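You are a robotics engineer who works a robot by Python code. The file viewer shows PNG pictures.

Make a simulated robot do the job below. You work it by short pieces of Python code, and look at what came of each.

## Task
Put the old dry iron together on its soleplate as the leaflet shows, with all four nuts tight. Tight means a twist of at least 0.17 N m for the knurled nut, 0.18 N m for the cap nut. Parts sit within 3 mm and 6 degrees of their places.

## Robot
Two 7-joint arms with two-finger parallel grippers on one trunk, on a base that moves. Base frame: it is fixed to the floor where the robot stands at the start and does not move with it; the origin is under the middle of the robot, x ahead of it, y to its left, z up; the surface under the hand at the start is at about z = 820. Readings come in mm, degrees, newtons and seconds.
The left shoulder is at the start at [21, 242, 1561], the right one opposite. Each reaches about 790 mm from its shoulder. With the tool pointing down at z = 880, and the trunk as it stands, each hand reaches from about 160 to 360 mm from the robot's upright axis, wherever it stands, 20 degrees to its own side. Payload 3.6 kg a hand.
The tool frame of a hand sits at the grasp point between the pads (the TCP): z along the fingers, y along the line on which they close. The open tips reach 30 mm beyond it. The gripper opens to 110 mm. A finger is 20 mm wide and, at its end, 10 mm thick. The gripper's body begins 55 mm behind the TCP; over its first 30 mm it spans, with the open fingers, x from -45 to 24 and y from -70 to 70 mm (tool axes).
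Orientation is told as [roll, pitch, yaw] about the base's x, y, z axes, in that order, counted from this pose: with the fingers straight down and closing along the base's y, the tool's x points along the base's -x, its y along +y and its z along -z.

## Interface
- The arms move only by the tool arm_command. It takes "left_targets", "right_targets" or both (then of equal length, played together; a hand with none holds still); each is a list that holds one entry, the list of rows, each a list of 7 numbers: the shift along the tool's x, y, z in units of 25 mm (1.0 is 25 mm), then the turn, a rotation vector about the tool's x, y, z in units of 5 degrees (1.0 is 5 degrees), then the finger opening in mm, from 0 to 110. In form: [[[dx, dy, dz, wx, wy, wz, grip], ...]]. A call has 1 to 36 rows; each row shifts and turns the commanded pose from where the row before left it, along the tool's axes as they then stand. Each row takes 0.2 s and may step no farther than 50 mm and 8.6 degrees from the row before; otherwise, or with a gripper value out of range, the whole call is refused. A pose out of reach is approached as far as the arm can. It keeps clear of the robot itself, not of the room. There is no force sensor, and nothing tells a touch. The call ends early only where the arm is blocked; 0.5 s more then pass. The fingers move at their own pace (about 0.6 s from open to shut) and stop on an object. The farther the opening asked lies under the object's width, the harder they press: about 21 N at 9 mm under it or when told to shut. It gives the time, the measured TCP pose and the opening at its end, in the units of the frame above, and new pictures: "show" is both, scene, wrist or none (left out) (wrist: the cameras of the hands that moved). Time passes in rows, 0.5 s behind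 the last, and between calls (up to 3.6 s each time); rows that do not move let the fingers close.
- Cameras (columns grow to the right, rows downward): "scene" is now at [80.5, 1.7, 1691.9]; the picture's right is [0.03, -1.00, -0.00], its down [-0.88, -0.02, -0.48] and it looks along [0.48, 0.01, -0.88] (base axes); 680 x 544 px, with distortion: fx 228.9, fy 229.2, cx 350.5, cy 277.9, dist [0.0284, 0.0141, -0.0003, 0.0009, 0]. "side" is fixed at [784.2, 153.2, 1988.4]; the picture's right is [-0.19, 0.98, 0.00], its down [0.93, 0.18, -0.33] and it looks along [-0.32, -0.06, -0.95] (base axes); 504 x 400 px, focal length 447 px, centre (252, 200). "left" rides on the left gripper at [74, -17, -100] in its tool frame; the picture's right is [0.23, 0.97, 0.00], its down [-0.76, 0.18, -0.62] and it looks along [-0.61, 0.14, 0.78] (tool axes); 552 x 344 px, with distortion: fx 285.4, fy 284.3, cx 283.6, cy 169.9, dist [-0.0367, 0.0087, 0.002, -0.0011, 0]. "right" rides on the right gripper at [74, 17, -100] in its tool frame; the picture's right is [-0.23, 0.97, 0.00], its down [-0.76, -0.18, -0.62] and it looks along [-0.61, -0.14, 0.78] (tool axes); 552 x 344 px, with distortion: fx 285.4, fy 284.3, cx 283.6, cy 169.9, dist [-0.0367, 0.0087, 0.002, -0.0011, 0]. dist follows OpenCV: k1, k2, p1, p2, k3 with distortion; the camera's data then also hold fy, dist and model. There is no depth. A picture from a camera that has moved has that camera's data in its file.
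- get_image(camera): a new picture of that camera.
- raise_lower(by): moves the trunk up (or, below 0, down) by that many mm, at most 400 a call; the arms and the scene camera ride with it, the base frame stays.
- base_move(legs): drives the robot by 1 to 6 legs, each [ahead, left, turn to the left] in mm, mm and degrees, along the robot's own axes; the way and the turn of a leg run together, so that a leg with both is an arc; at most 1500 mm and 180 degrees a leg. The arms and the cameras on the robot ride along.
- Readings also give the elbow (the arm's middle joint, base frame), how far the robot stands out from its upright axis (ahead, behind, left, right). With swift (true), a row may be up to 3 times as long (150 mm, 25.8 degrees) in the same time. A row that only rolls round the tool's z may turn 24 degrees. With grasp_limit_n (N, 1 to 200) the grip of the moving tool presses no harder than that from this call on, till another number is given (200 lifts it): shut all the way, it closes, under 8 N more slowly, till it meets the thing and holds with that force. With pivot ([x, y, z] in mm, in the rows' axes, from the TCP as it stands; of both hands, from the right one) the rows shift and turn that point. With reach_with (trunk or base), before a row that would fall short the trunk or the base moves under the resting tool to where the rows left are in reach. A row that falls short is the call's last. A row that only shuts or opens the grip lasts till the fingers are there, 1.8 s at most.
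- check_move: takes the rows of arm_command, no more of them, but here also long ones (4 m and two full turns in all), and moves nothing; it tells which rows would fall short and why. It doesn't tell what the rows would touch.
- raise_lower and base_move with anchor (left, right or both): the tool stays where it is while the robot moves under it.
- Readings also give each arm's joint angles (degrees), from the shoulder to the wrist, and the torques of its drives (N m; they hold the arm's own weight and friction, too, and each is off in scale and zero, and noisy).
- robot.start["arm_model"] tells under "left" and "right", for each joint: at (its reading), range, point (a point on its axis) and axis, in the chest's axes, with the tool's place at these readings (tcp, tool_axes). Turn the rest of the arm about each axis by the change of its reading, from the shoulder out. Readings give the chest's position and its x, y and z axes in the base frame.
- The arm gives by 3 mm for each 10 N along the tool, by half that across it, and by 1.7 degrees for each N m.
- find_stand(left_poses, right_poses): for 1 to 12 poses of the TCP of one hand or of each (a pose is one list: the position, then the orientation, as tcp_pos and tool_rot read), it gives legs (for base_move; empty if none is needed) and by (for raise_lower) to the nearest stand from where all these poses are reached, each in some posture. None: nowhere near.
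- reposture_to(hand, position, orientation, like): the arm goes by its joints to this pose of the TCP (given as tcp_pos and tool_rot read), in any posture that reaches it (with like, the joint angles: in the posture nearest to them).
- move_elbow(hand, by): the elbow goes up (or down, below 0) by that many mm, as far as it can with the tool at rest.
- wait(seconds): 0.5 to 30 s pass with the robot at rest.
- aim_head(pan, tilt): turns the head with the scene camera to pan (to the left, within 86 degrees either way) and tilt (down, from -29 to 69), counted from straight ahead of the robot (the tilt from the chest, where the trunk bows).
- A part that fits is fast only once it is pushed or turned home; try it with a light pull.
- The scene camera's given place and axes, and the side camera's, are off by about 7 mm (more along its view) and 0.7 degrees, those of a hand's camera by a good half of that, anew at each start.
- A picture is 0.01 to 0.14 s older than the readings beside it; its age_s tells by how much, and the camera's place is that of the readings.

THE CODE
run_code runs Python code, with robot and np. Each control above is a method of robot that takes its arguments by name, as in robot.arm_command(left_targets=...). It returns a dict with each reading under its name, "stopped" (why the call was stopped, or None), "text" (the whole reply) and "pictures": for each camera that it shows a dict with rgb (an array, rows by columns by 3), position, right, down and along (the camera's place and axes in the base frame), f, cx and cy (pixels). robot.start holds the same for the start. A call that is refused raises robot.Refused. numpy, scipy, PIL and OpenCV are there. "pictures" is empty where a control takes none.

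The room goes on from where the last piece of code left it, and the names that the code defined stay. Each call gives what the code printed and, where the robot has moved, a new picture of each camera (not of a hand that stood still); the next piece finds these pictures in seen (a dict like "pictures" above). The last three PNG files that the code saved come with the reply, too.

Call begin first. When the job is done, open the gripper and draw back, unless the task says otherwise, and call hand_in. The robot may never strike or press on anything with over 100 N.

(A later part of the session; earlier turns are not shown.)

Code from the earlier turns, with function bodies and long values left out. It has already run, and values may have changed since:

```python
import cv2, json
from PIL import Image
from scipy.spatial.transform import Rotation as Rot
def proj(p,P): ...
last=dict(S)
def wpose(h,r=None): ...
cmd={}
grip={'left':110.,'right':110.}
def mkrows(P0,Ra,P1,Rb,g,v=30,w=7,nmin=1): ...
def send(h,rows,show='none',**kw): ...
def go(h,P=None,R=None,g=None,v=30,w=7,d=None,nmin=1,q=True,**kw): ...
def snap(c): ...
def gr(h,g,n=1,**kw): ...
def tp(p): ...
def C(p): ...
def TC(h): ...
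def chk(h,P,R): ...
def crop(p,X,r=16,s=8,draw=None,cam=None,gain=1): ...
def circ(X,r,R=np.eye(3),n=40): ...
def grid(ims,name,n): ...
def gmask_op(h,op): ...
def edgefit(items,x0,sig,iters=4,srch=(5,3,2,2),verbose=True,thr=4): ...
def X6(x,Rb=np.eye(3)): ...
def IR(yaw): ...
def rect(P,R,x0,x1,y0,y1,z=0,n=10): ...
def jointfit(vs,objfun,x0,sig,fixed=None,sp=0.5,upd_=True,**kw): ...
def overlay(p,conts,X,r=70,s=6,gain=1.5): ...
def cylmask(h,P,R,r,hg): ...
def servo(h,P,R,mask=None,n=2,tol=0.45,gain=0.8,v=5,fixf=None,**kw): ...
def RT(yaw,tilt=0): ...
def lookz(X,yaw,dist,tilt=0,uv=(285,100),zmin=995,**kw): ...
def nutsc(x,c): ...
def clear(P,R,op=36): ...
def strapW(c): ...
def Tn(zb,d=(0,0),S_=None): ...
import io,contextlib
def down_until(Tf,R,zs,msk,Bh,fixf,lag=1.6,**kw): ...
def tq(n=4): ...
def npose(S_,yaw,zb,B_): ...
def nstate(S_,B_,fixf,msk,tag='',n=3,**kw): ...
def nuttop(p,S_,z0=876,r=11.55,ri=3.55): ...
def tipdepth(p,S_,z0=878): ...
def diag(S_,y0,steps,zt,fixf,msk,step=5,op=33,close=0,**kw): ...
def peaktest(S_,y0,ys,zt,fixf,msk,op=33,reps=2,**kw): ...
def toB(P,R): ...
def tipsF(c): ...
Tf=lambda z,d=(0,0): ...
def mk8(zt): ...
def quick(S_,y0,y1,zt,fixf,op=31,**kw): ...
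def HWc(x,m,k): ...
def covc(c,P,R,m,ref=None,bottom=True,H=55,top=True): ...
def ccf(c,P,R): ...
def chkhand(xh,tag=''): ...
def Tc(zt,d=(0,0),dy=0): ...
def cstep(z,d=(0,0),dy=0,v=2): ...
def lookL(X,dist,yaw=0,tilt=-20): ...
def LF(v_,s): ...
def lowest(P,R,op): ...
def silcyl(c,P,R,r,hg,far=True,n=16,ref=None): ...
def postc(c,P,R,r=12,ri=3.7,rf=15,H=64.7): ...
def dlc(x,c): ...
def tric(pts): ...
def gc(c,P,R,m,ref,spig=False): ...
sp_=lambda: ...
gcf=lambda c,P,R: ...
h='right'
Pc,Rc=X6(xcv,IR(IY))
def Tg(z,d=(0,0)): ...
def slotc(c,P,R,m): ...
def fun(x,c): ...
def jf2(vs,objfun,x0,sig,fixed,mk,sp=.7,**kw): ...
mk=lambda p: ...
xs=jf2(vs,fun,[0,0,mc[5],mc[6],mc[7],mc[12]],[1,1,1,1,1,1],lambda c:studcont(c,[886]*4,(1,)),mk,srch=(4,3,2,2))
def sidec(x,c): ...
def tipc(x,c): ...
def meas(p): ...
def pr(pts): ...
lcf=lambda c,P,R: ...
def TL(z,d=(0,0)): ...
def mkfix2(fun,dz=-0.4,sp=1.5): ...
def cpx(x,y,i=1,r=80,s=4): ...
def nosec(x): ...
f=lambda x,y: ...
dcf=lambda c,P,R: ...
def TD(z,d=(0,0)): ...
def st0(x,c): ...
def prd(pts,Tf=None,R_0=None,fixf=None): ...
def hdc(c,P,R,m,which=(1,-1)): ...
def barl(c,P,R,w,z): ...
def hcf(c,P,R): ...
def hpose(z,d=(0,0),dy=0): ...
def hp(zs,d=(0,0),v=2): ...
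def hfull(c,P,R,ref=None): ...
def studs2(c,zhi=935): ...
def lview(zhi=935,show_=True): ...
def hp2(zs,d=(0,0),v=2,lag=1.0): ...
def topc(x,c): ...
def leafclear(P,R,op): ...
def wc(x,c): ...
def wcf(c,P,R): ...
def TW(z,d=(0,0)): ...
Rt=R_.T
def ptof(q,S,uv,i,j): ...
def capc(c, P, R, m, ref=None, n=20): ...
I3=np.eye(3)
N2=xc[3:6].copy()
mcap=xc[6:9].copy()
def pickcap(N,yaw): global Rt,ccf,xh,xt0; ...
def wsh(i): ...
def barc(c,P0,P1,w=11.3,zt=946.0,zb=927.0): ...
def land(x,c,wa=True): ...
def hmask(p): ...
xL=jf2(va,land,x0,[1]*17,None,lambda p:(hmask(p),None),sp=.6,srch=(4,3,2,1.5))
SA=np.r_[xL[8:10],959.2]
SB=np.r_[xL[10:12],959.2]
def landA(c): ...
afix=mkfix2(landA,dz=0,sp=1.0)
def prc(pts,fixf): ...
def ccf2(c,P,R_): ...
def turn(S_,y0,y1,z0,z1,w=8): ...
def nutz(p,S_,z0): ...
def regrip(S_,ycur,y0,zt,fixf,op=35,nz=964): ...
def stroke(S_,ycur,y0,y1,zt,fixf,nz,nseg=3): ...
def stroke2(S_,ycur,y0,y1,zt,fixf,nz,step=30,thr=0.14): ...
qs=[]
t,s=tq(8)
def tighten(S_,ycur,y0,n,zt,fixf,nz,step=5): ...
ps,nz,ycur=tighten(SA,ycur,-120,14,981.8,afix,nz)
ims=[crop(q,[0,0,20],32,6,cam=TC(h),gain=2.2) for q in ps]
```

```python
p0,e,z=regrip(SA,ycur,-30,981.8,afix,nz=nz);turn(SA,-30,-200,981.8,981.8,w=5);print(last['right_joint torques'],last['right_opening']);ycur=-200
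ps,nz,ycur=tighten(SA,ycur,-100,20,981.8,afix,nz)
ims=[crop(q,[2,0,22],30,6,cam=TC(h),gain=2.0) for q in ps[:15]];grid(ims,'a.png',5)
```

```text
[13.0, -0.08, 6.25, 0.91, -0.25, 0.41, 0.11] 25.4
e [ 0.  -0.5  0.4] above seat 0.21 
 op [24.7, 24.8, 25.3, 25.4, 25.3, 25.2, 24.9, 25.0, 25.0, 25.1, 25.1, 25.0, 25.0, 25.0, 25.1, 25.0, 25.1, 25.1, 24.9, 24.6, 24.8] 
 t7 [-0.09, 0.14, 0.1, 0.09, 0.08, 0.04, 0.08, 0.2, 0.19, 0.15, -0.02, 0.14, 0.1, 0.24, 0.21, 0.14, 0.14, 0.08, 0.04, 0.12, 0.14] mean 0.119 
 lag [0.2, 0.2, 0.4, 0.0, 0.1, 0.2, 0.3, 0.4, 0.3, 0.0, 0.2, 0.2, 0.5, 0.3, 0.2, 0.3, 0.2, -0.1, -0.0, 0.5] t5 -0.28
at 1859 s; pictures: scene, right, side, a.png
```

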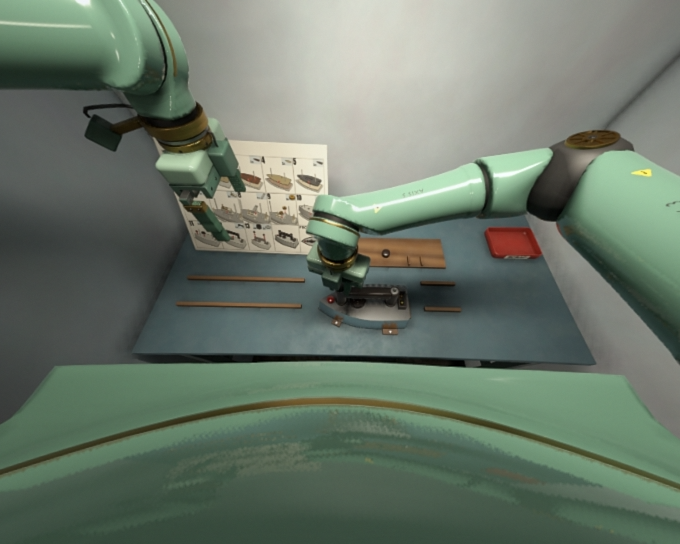

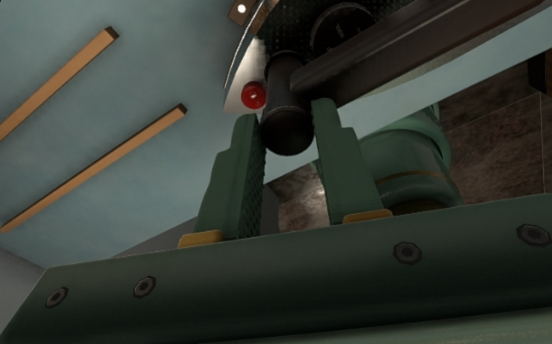

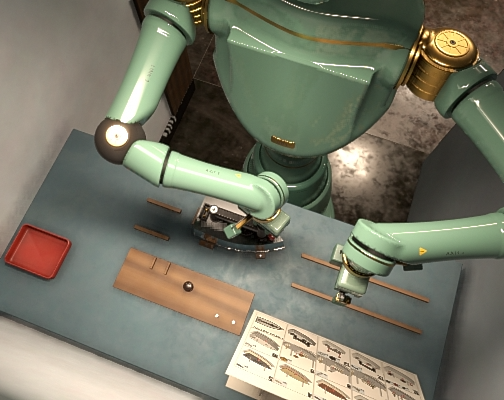

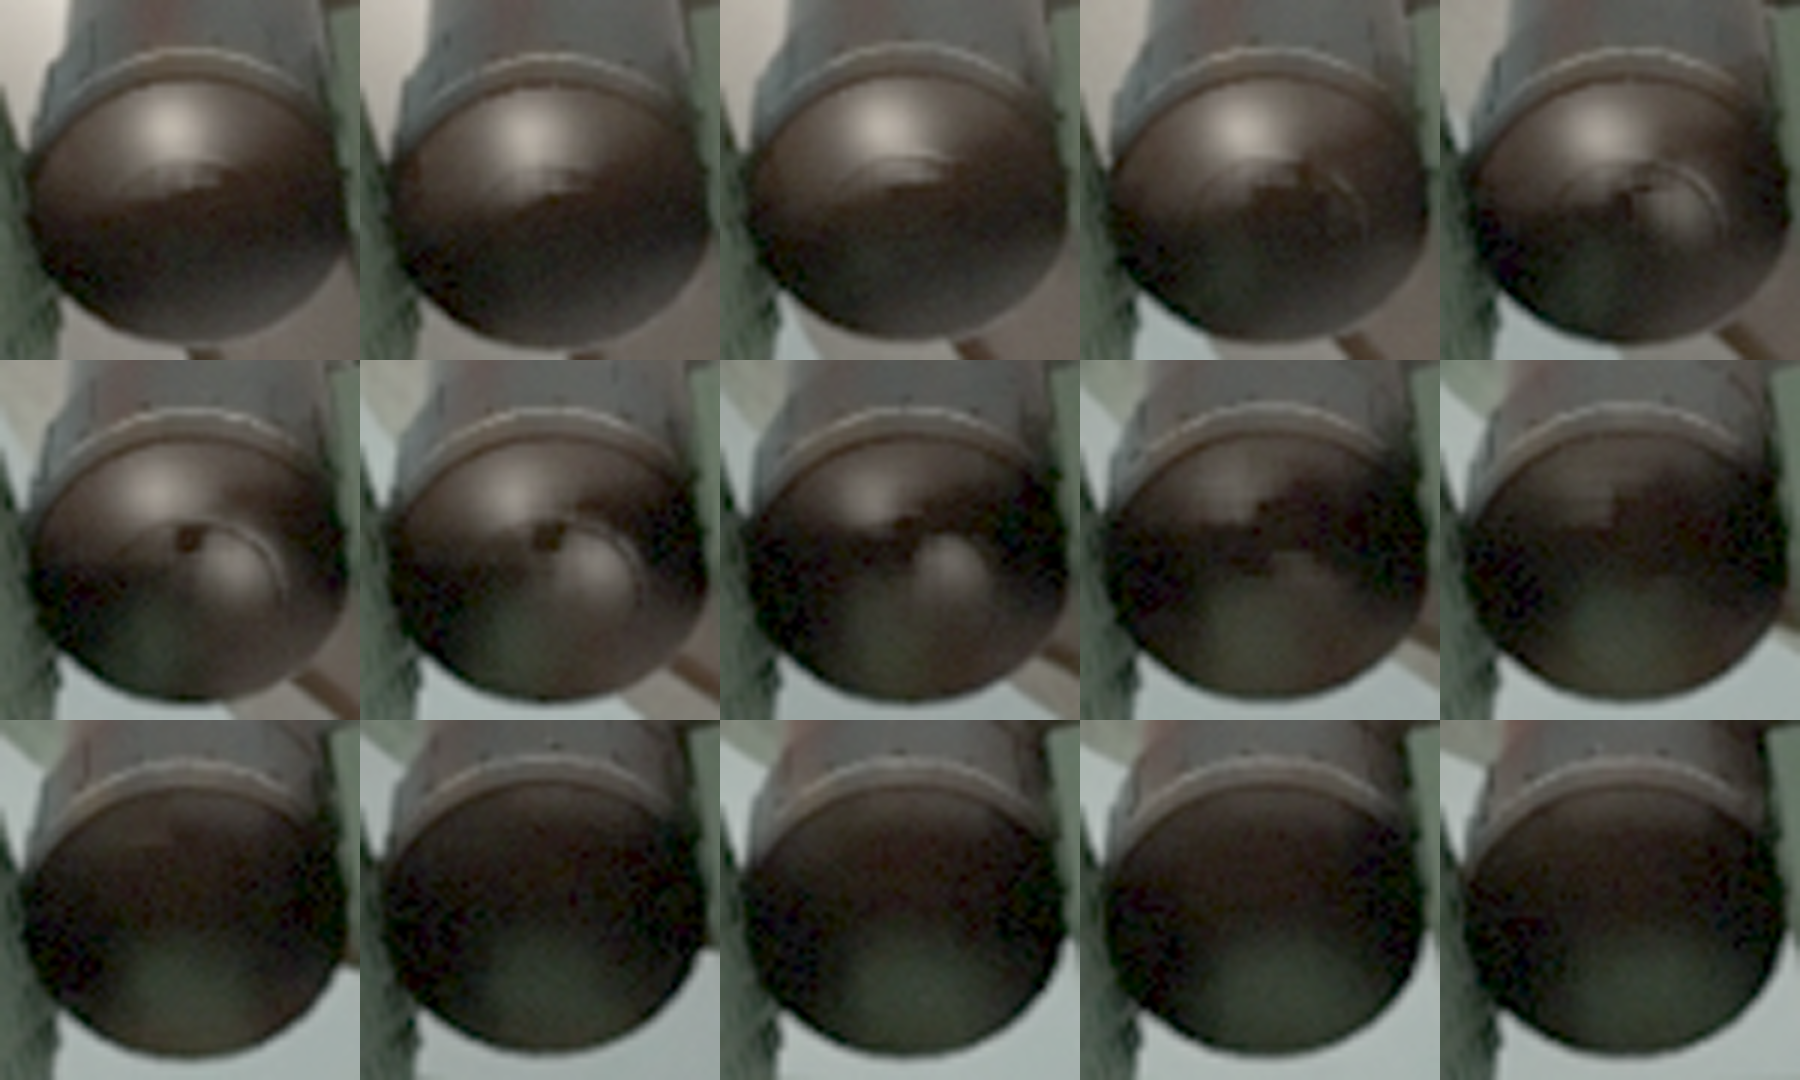

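```python
gr(h,38);go(h,d=(0,0,40),v=10,q=False);go(h,[560,110,1030],RT(-140),v=25,q=False);go(h,[640,70,960],RT(-90),v=25,q=False)
R=RT(-90);p=lookz(N2,-90,200,zmin=900);q2=lookz(N2,-170,200,zmin=900)
x=jointfit([p,q2],lambda x,c:capc(c,np.r_[x,N2[2]],I3,mcap,(N2,I3)),N2[:2],[2,2],sp=.5);N2=np.r_[x,N2[2]]
print(chk(h,np.r_[N2[:2],860],RT(-120))['text'])
pickcap(N2,-120)
```

```text
opening 37.7
jointfit [647.49, 60.83] views [0.0, 0.3, 0.4, 0.0, -0.2, -0.2]
every row is in reach
fix [0.74, 0.3, 0.0] tool-cmd [-2.49, -2.22, -0.4] [0.08, 0.29, -0.28]
fix [-0.51, -0.03, 0.0] tool-cmd [-0.63, -0.0, -1.0] [0.03, 0.33, -0.23]
fix [-0.45, -0.89, 0.0] tool-cmd [-0.07, 0.42, 0.5] [-0.07, -0.13, 0.3]
fix [-0.91, -0.38, 0.0] tool-cmd [-0.46, -0.53, 0.1] [-0.07, -0.17, 0.19]
fix [-0.84, 0.2, 0.0] tool-cmd [-0.43, 0.63, -0.7] [-0.03, -0.14, -0.22]
fix [-0.18, -0.33, 0.0] tool-cmd [0.2, -0.36, -0.1] [0.04, -0.12, -0.2]
nut in tool [ 0.18 -0.39 18.31]
opening 25.3
opening 24.7
edgefit [0.14, -0.33, 18.24, 0.65, 1.12, 0.0] n 63 med 0.2 sd [0.16, 0.08, 0.29, 0.62, 0.48, 0.01]
edgefit [0.02, 0.13, 18.66, 0.19, 1.31, -0.0] n 34 med 0.16 sd [0.24, 0.13, 0.47, 0.7, 0.49, 0.01]
edgefit [0.13, 0.13, 18.46, 0.18, 1.63, -0.0] n 34 med 0.1 sd [0.18, 0.11, 0.32, 0.69, 0.49, 0.01]
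at 1878 s; pictures: scene, right, side, a.png
```

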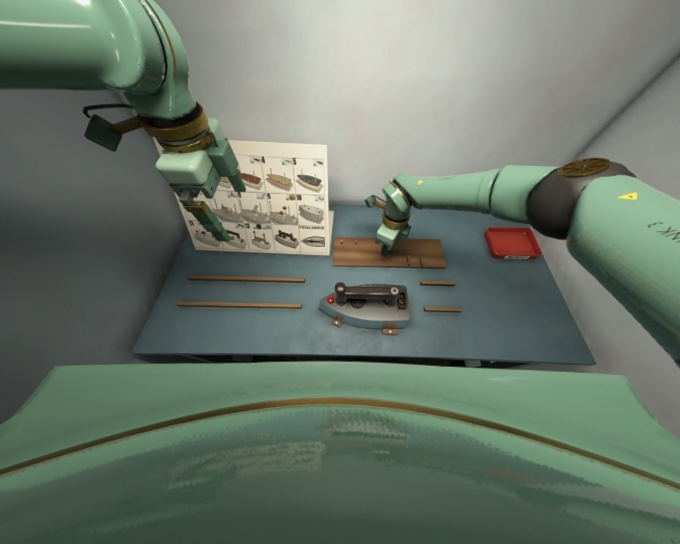

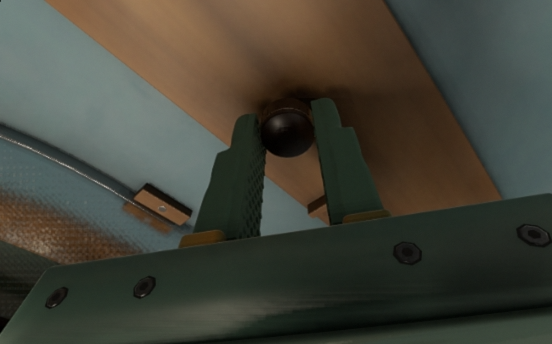

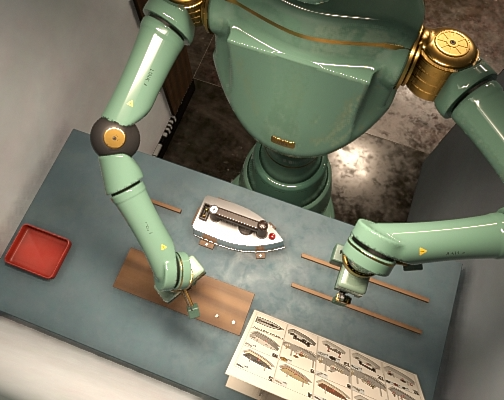

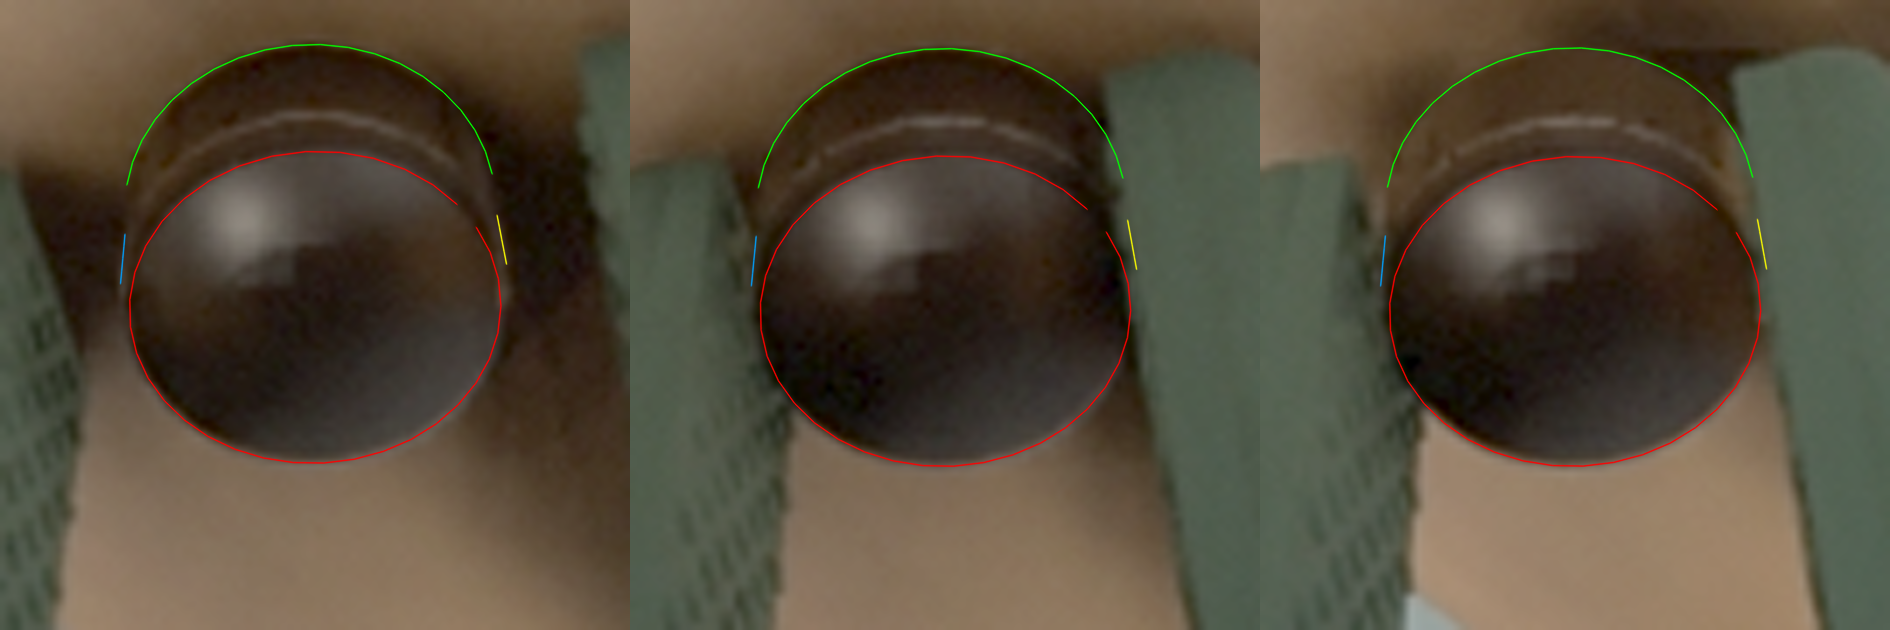

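```python
xh=np.array([0.12,0.12,18.45,0,0,0.]);Bh=xh[:3]+[0,0,13.25];Ph,Rh=X6(xh,Rt);cm=cylmask(h,Ph,Rh,13.8,13.5)
SS=SB
go(h,[620,65,960],v=20,q=False);go(h,[560,69,1030],RT(-150),v=25,q=False)
vb=[]
for y in(-190,-250,-140,-75,-15):
    go(h,npose(SB,y,39,Bh)[0],RT(y),w=8,v=20,q=False);vb.append(snap(h))
print([chk(h,*npose(SB,y,-8,Bh))['text'][:60] for y in(-15,-150)],last['right_joint angles'])
GP=np.array([465.02,41.64,904.31]);RGd=Rc@IR(xs[1]-90)
def landb(x,c):
    o=[(circ(np.r_[x[0:2],948.2],11.85,n=30)[:-1],None),(circ(np.r_[x[2:4],949.4],8.9,n=24)[:-1],None),(circ(np.r_[x[4:6],959.2],1.9,n=14)[:-1],None)]
    o+=[(circ(np.r_[x[6:8],963.0],12.3,n=24)[:-1],None)]
    o+=rect(np.r_[x[8:10],904.3],RGd,-20.8,20.8,-9.8,9.8)
    return o
x0=np.r_[xL[2:4],xL[6:8],SB[:2],SA[:2],GP[:2]]
xB=jf2(vb,landb,x0,[1]*10,None,lambda p:(hmask(p),None),sp=.6,srch=(4,3,2,1.5))
ims=[overlay(q,landb(xB,C(q)),SB,80,4,gain=1.8) for q in vb];grid(ims,'a.png',3)
```

```text
['every row is in reach', 'every row is in reach'] [111.5, 24.9, -126.7, 124.0, -109.8, 66.7, -89.1]
jf2 [464.13, 68.45, 464.71, 68.98, 464.73, 68.92, 464.86, 195.55, 464.24, 40.48] views [0.3, -0.2, -0.2, 0.4, 0.3, -0.5, 0.2, -0.1, -0.4, 0.7, -0.1, -0.4, -0.2, 0.4, 0.1]
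at 1891 s; pictures: scene, right, side, a.png
```

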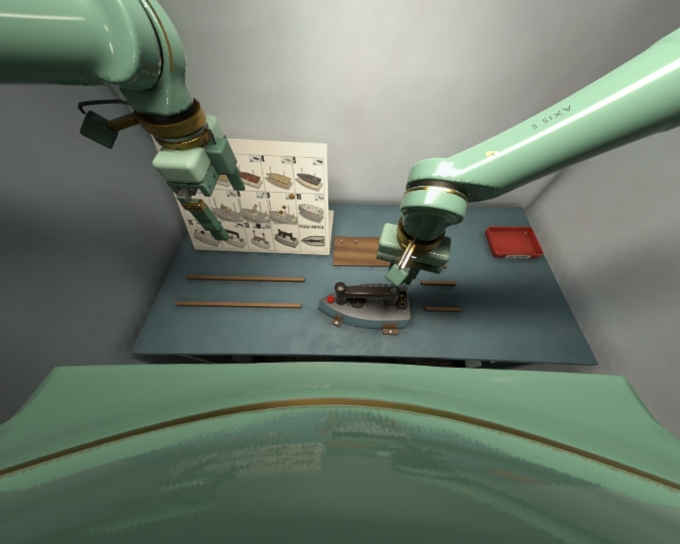

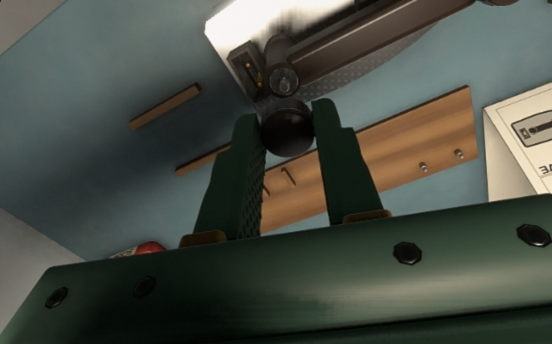

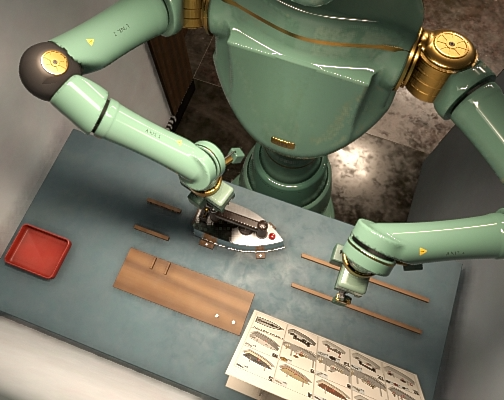

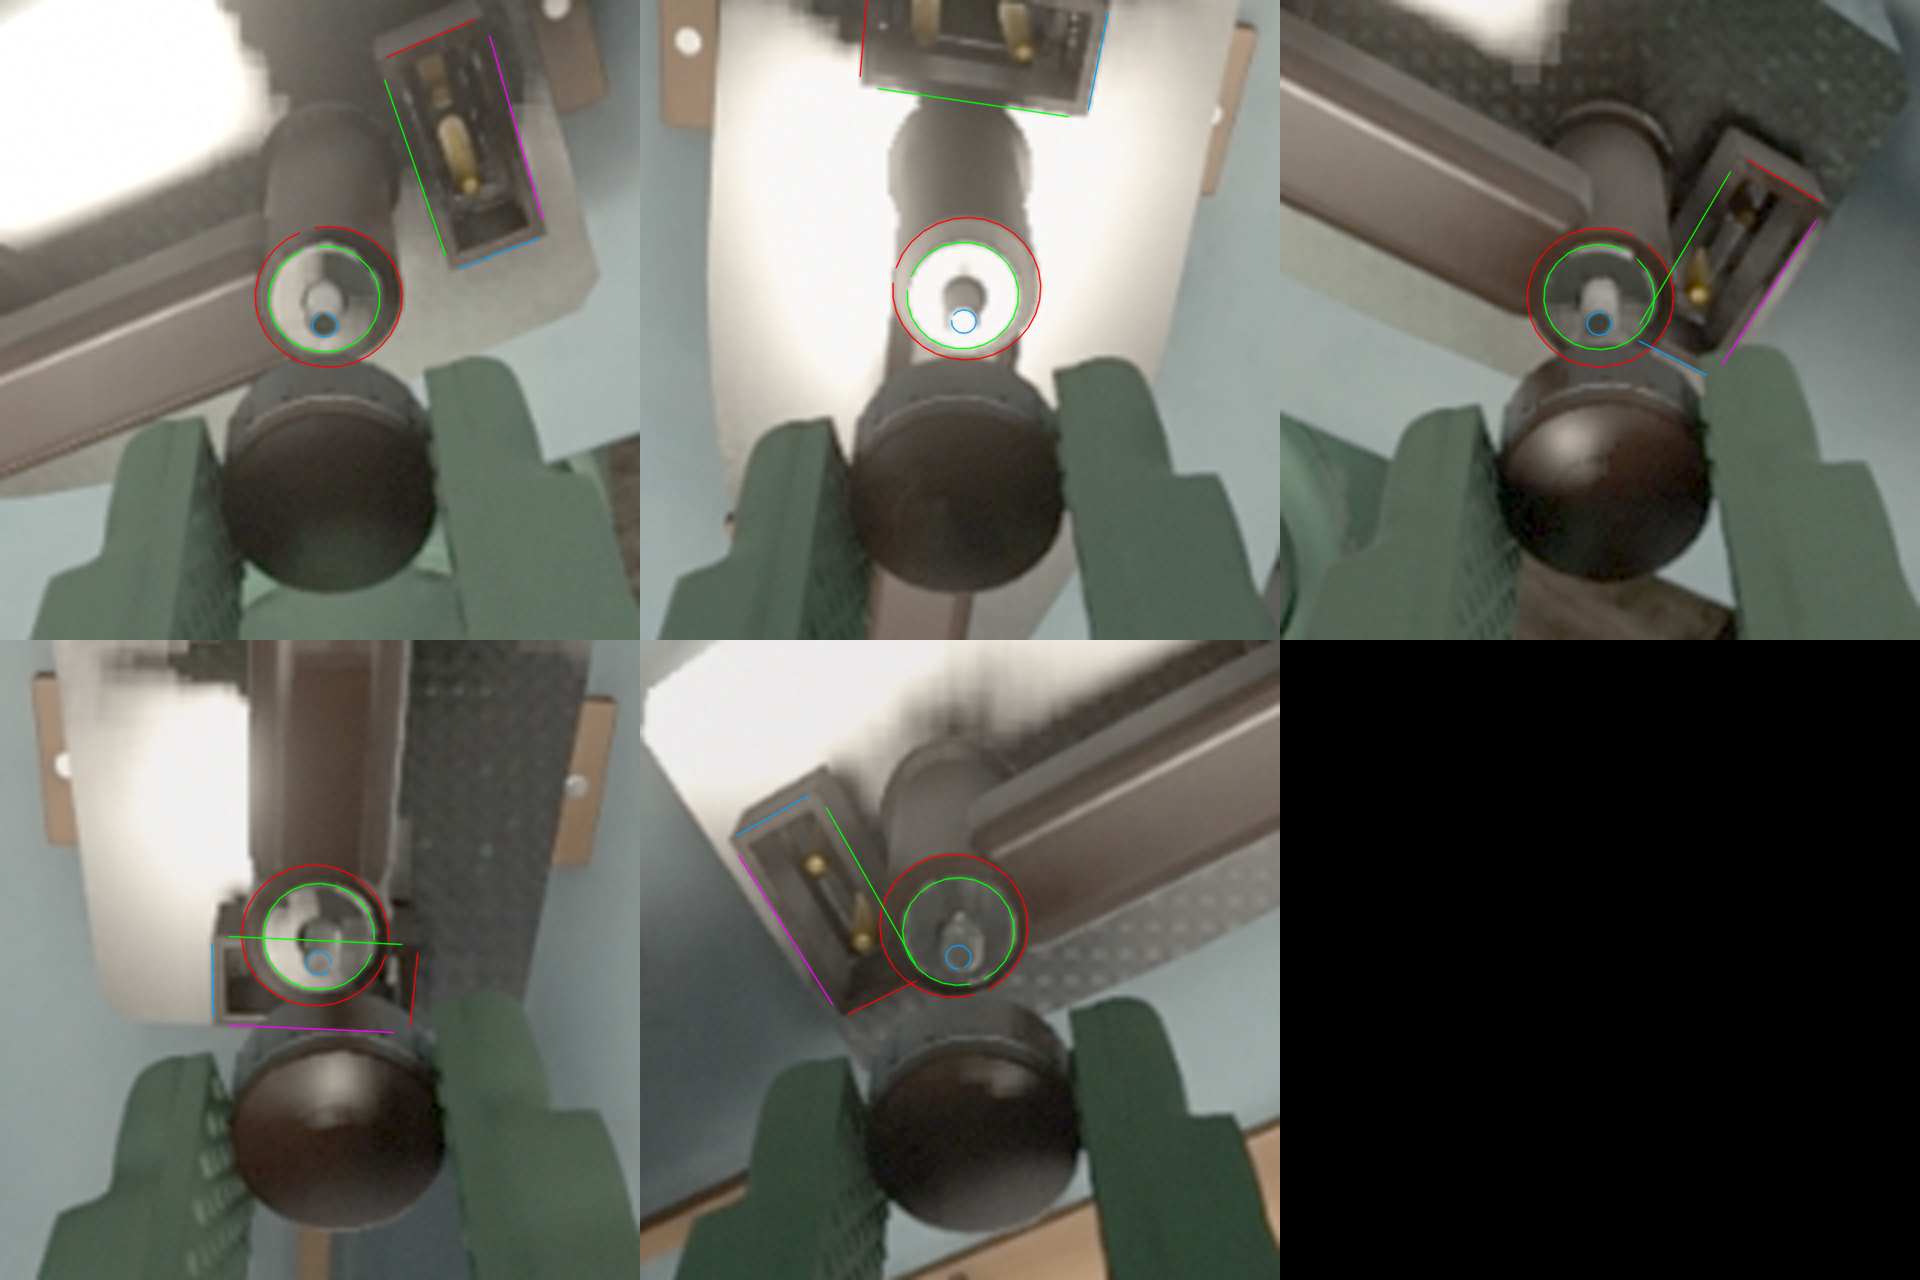

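```python
SB=np.r_[xB[4:6]+[0,.15],959.2];SS=SB
def landB(c):
    o=landb(xB,c);r_=o[4:]
    return [o[0],o[3]]+r_
bfix=mkfix2(landB,dz=0,sp=1.0)
R=RT(-15)
p0=servo(h,TW(20),R,mask=cm,n=2,fixf=bfix,v=8)
p1=servo(h,TW(3),R,mask=cm,n=4,tol=.35,fixf=bfix,v=5)
for z in(.5,-1.5,-3,-4.5,-6,-7.5):
    p=prc([(z,(0,0))],bfix)
    if (tp(p)[0]+tp(p)[1]@Bh-SS)[2]-z>2.0:break
ims=[overlay(q,q['fx'],SB,80,4,gain=1.8) for q in(p0,p1,p)];grid(ims,'a.png',3)
```

```text
fix [0.26, 1.64, 0.0] tool-cmd [1.99, 3.02, 1.2] [0.31, -0.04, -0.17]
fix [-1.23, 0.23, 0.0] tool-cmd [-2.31, -1.2, 0.4] [0.36, -0.02, -0.09]
fix [-1.73, 0.67, 0.0] tool-cmd [-1.17, 0.65, -0.5] [-0.1, 0.09, 0.09]
fix [0.18, -0.31, 0.0] tool-cmd [2.05, -1.25, 1.3] [-0.11, 0.09, 0.15]
fix [-1.63, 0.32, 0.0] tool-cmd [-1.79, -0.47, -1.1] [-0.12, 0.09, 0.12]
fix [0.39, 0.54, 0.0] tool-cmd [1.97, -0.16, 1.0] [-0.11, 0.07, 0.13]
0.5 (0, 0) [ 1.08 -0.36 -0.1 ] raw [ 0.3 -0.2 -0.1] [13.08, -1.57, 5.07, 0.34, -0.13, -0.16, -0.07]
-1.5 (0, 0) [-1.19 -0.16 -1.6 ] raw [ 0.3  0.3 -1.6] [13.28, -0.51, 4.28, 0.73, -0.18, -0.12, -0.01]
-3 (0, 0) [ 0.41 -0.01 -1.2 ] raw [ 0.5 -0.6 -1.2] [13.04, -1.65, 4.97, 0.25, -0.28, -0.06, -0.04]
-4.5 (0, 0) [-1.69 -0.29 -4.4 ] raw [-0.5 -1.  -4.4] [13.11, -1.05, 4.53, 1.21, -0.17, -0.17, -0.06]
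-6 (0, 0) [ 0.94  0.02 -5.8 ] raw [-1.  -0.9 -5.8] [13.5, -0.88, 4.87, 0.42, -0.15, -0.13, -0.15]
-7.5 (0, 0) [ 1.19 -0.04 -5.8 ] raw [-1.1 -0.9 -5.8] [10.87, -1.36, 3.69, 0.42, -0.2, -0.4, -0.12]
at 1899 s; pictures: scene, right, side, a.png
```

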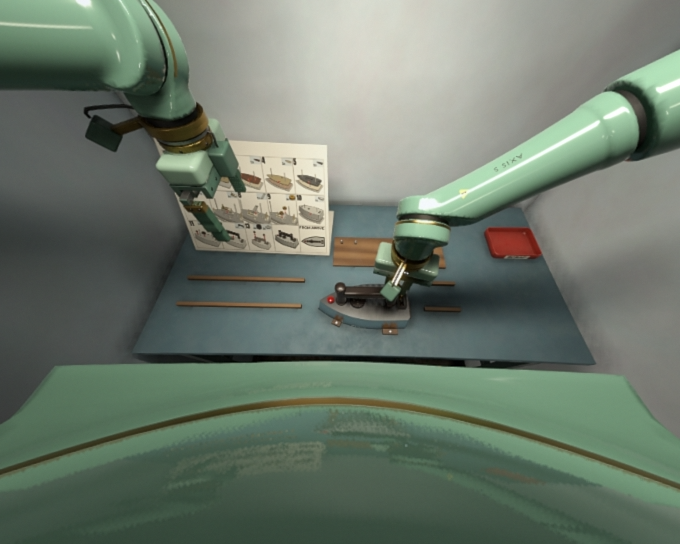

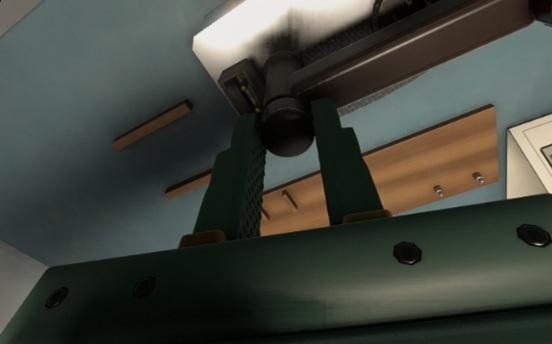

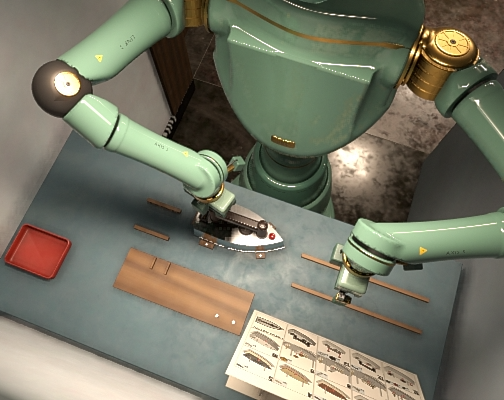

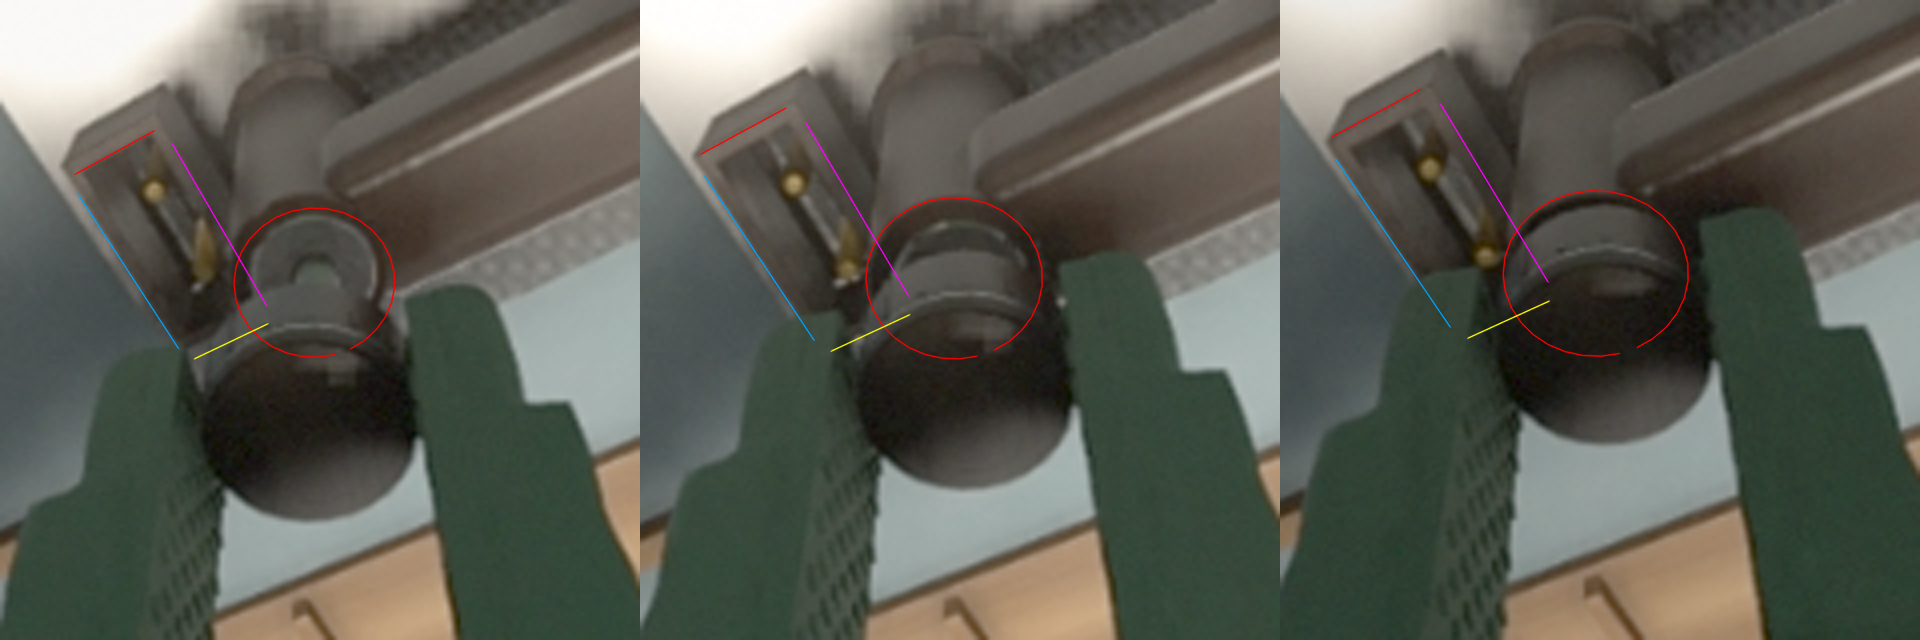

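```python
zt=959.2-7.2+Bh[2]
go(h,np.r_[SB[:2],zt],RT(-15),v=2,q=False);y=-15
for k in range(6):
    turn(SB,y,y-45,zt-.12*k,zt-.12*(k+1),w=4);y-=45;print(y,wpose(h)[0].round(1),last['right_joint torques'],last['right_opening'],last['right_joint angles'][6])
ycur=y;nzB=966.4
def nutfix(S_,getz):
    def cont(c):
        a0=np.arctan2(*(c['position']-S_)[1::-1]);a=a0+np.pi+np.linspace(-1.5,1.5,30)
        return [(np.r_[S_[:2],getz()]+np.c_[mcap[0]*np.cos(a),mcap[0]*np.sin(a),0*a],None)]
    f0=mkfix2(cont,dz=0,sp=1.5)
    return lambda p,mask=None,**kw:f0(p,mask=None,**kw)
nfB=nutfix(SB,lambda:nzB);qs=[]
for k in range(3):
    p0,_,ycur,hit=stroke2(SB,ycur,-15,-285,981.8,nfB,nzB,step=90);qs.append(p0);nzB-=.75
    if hit:break
ims=[overlay(q,q['fx'],np.r_[SB[:2],960],50,6,gain=2.2) for q in qs];grid(ims,'a.png',3)
```

```text
-60 [463.9  68.1 985. ] [12.61, -1.01, 5.37, 0.41, -0.32, -0.3, -0.08] 24.7 -43.5
-105 [463.7  68.  984.8] [11.58, -2.27, 5.17, 0.61, -0.39, -0.41, -0.09] 24.7 -2.8
-150 [463.8  68.1 984.6] [10.96, -0.79, 4.77, 0.95, -0.3, -0.32, -0.01] 24.6 36.6
-195 [463.6  69.6 985.4] [10.59, -1.05, 4.44, 1.57, -0.23, -0.28, -0.05] 24.6 76.2
-240 [463.5  69.6 985.3] [11.85, -0.51, 6.0, 1.68, -0.4, -0.14, -0.07] 24.6 115.1
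-285 [463.7  69.5 985.1] [11.79, -0.47, 5.19, 2.23, -0.42, -0.22, -0.08] 24.6 153.5
e [-1.8  0.3  1.4] above seat 3.41 end yaw -285 op [24.6, 24.6, 24.6, 24.6] t7 [0.03, -0.02, -0.05, 0.01]
e [-0.1  0.1  0.5] above seat 2.67 end yaw -285 op [24.8, 24.8, 24.8, 24.8] t7 [-0.03, -0.08, 0.0, -0.06]
e [-0.6  0.4  0.7] above seat 1.92 end yaw -285 op [24.9, 24.9, 24.9, 24.9] t7 [-0.11, -0.07, -0.1, 0.01]
at 1979 s; pictures: scene, right, side, a.png
```

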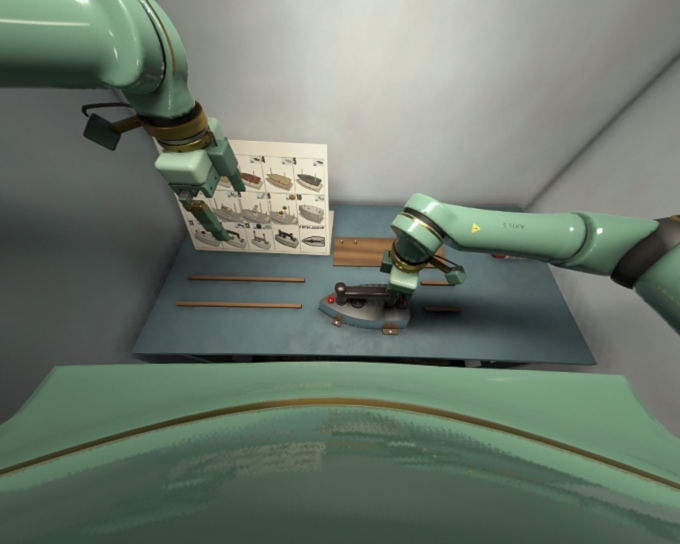

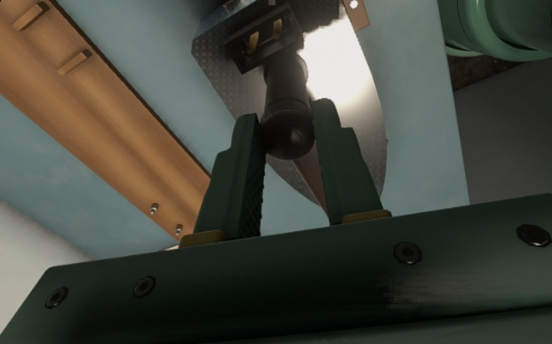

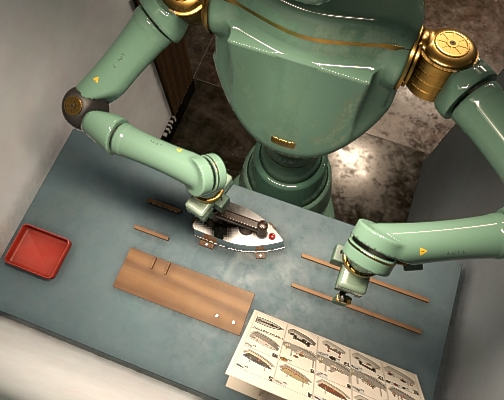

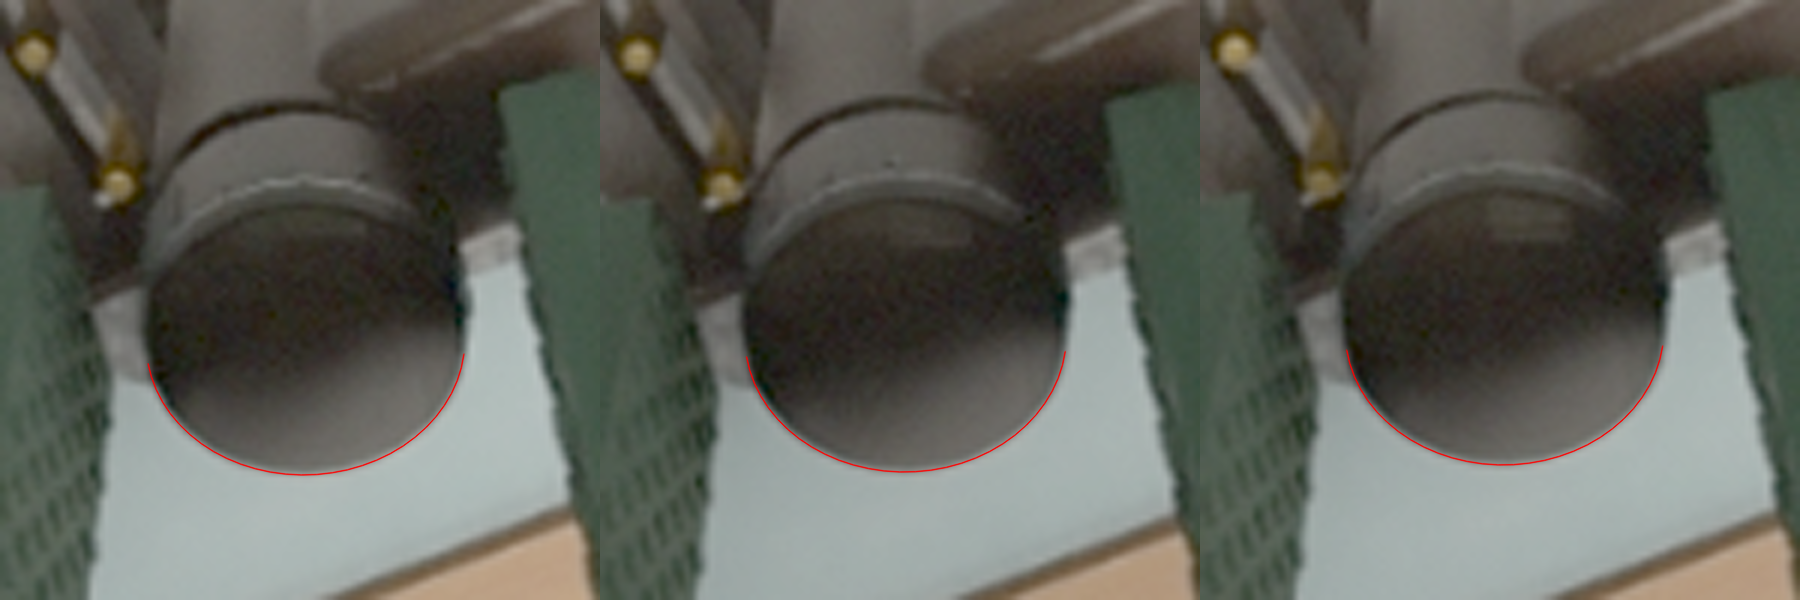

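```python
qs=[]
for k in range(4):
    p0,_,ycur,hit=stroke2(SB,ycur,-15,-285,981.8,nfB,nzB,step=30);qs.append(p0);nzB=max(nzB-(-15-ycur)/360,962.9)
    if hit:break
ims=[overlay(q,q['fx'],np.r_[SB[:2],960],50,4,gain=2.2) for q in qs];grid(ims,'a.png',4)
if hit:
    nzB=963.0;ps,_,ycur=tighten(SB,ycur,-130,18,981.8,nfB,nzB)
```

```text
e [-0.9  0.3  1.7] above seat 1.15 end yaw -285 op [24.7, 24.7, 24.7, 24.7, 24.7, 24.7, 24.7, 24.7, 24.7, 24.7] t7 [-0.1, 0.0, -0.14, -0.06, -0.07, -0.11, -0.01, -0.02, -0.11, -0.06]
e [ 0.3 -0.4  0.2] above seat 0.42 end yaw -135 op [24.4, 24.4, 24.4, 24.4, 24.4] t7 [-0.1, -0.01, 0.03, 0.1, 0.15]
e [0.3 0.5 0.6] above seat 0.03 
 op [24.6, 24.6, 24.7, 25.2, 25.1, 24.9, 24.9, 24.5, 24.8, 25.1, 25.2, 25.2, 25.1, 25.0, 25.0, 25.0, 25.0, 25.1, 25.1] 
 t7 [-0.01, 0.22, 0.0, 0.19, 0.07, -0.03, -0.02, 0.01, 0.19, 0.18, 0.13, 0.14, 0.1, 0.11, 0.15, 0.09, 0.14, 0.08, 0.03] mean 0.092 
 lag [0.6, -0.1, -0.0, 0.4, -0.2, -0.1, -0.1, 0.3, 0.2, 0.2, 0.3, 0.0, -0.2, 0.2, 0.2, 0.4, 0.3, 0.1] t5 -0.28
at 2032 s; pictures: scene, right, side, a.png
```

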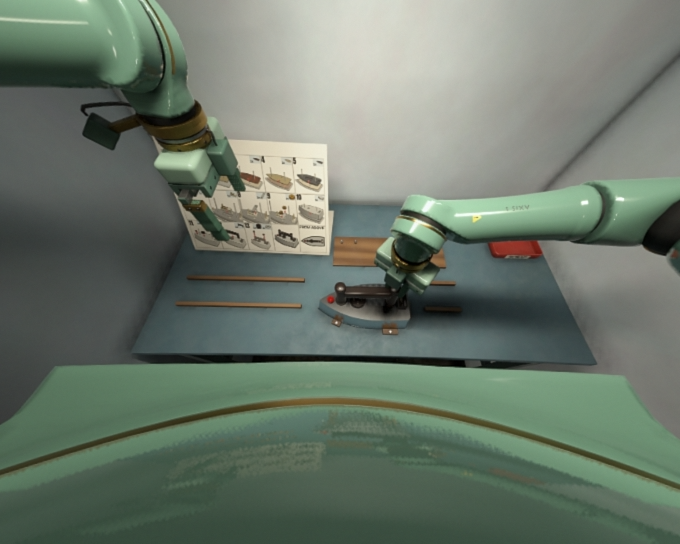

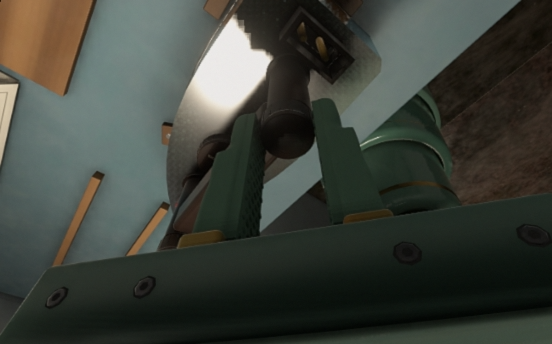

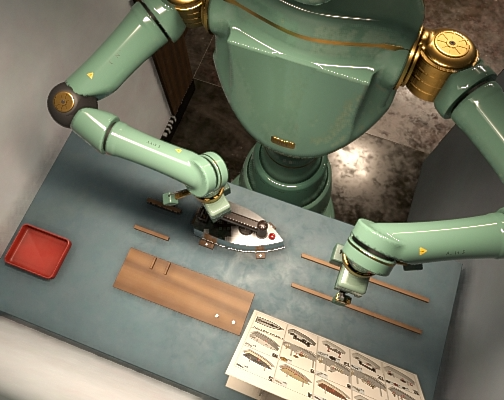

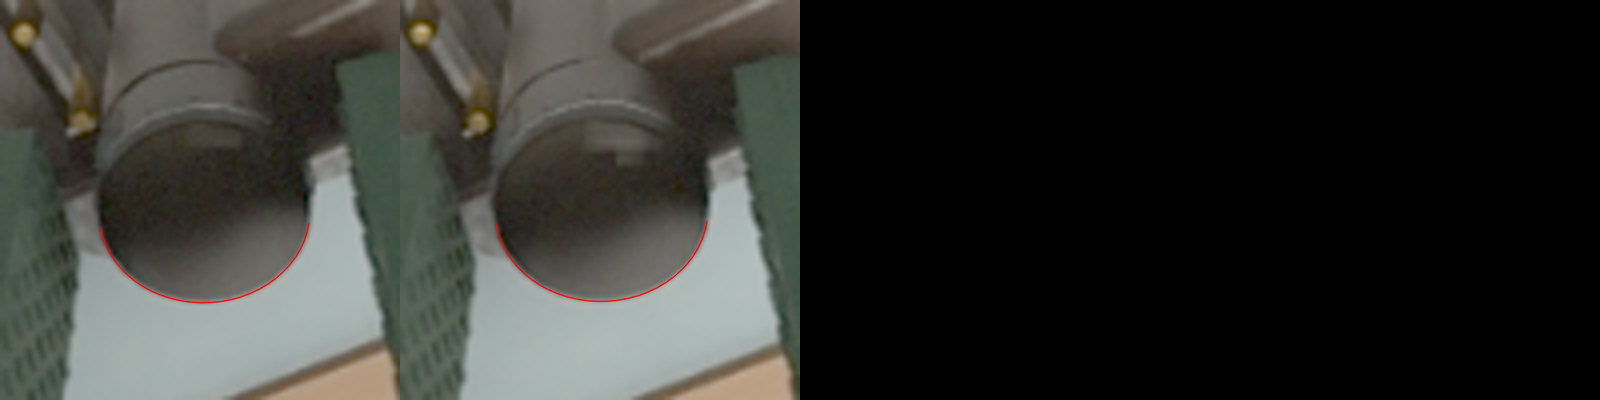

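```python
def unwrap(p,S_,zc):
    c=C(p);a0=np.arctan2(*(c['position']-S_)[1::-1]);a=np.radians(np.round(np.degrees(a0)/30)*30+np.arange(-70,70.1,.5));zz=np.arange(-11,0.1,.25)
    X=np.stack([S_[0]+13.1*np.cos(a)[None]+0*zz[:,None],S_[1]+13.1*np.sin(a)[None]+0*zz[:,None],zc+zz[:,None]+0*a[None]],-1)
    uv=proj(c,X.reshape(-1,3)).reshape(len(zz),len(a),2).astype(np.float32)
    im=cv2.remap(p['rgb'],uv[...,0],uv[...,1],cv2.INTER_CUBIC).astype(float).mean(2)
    im=im-cv2.GaussianBlur(im,(0,0),sigmaX=14,sigmaY=.1);return cv2.resize(np.clip(128+im*12,0,255).astype(np.uint8),None,fx=4,fy=3)
def finish(S_,ycur,fixf,n,w=(5,8,8,5)):
    ims=[]
    for k in range(n+1):
        p0,e,z=regrip(S_,ycur,-130,981.8,fixf,nz=963);ims.append(unwrap(p0,S_,963));ycur=-130
        if k==n:break
        turn(S_,-130,-235,981.8,981.6,w=w[k%len(w)]);ycur=-235;print(k,last['right_joint torques'][6],last['right_opening'])
    Image.fromarray(np.vstack([np.vstack([i,np.full((4,i.shape[1]),255,np.uint8)]) for i in ims])).save('a.png');return ycur
ycur=finish(SB,ycur,nfB,5)
```

```text
0 0.07 24.7
1 0.11 25.1
2 0.08 24.9
3 0.12 25.1
4 0.05 25.1
at 2083 s; pictures: scene, right, side, a.png
```

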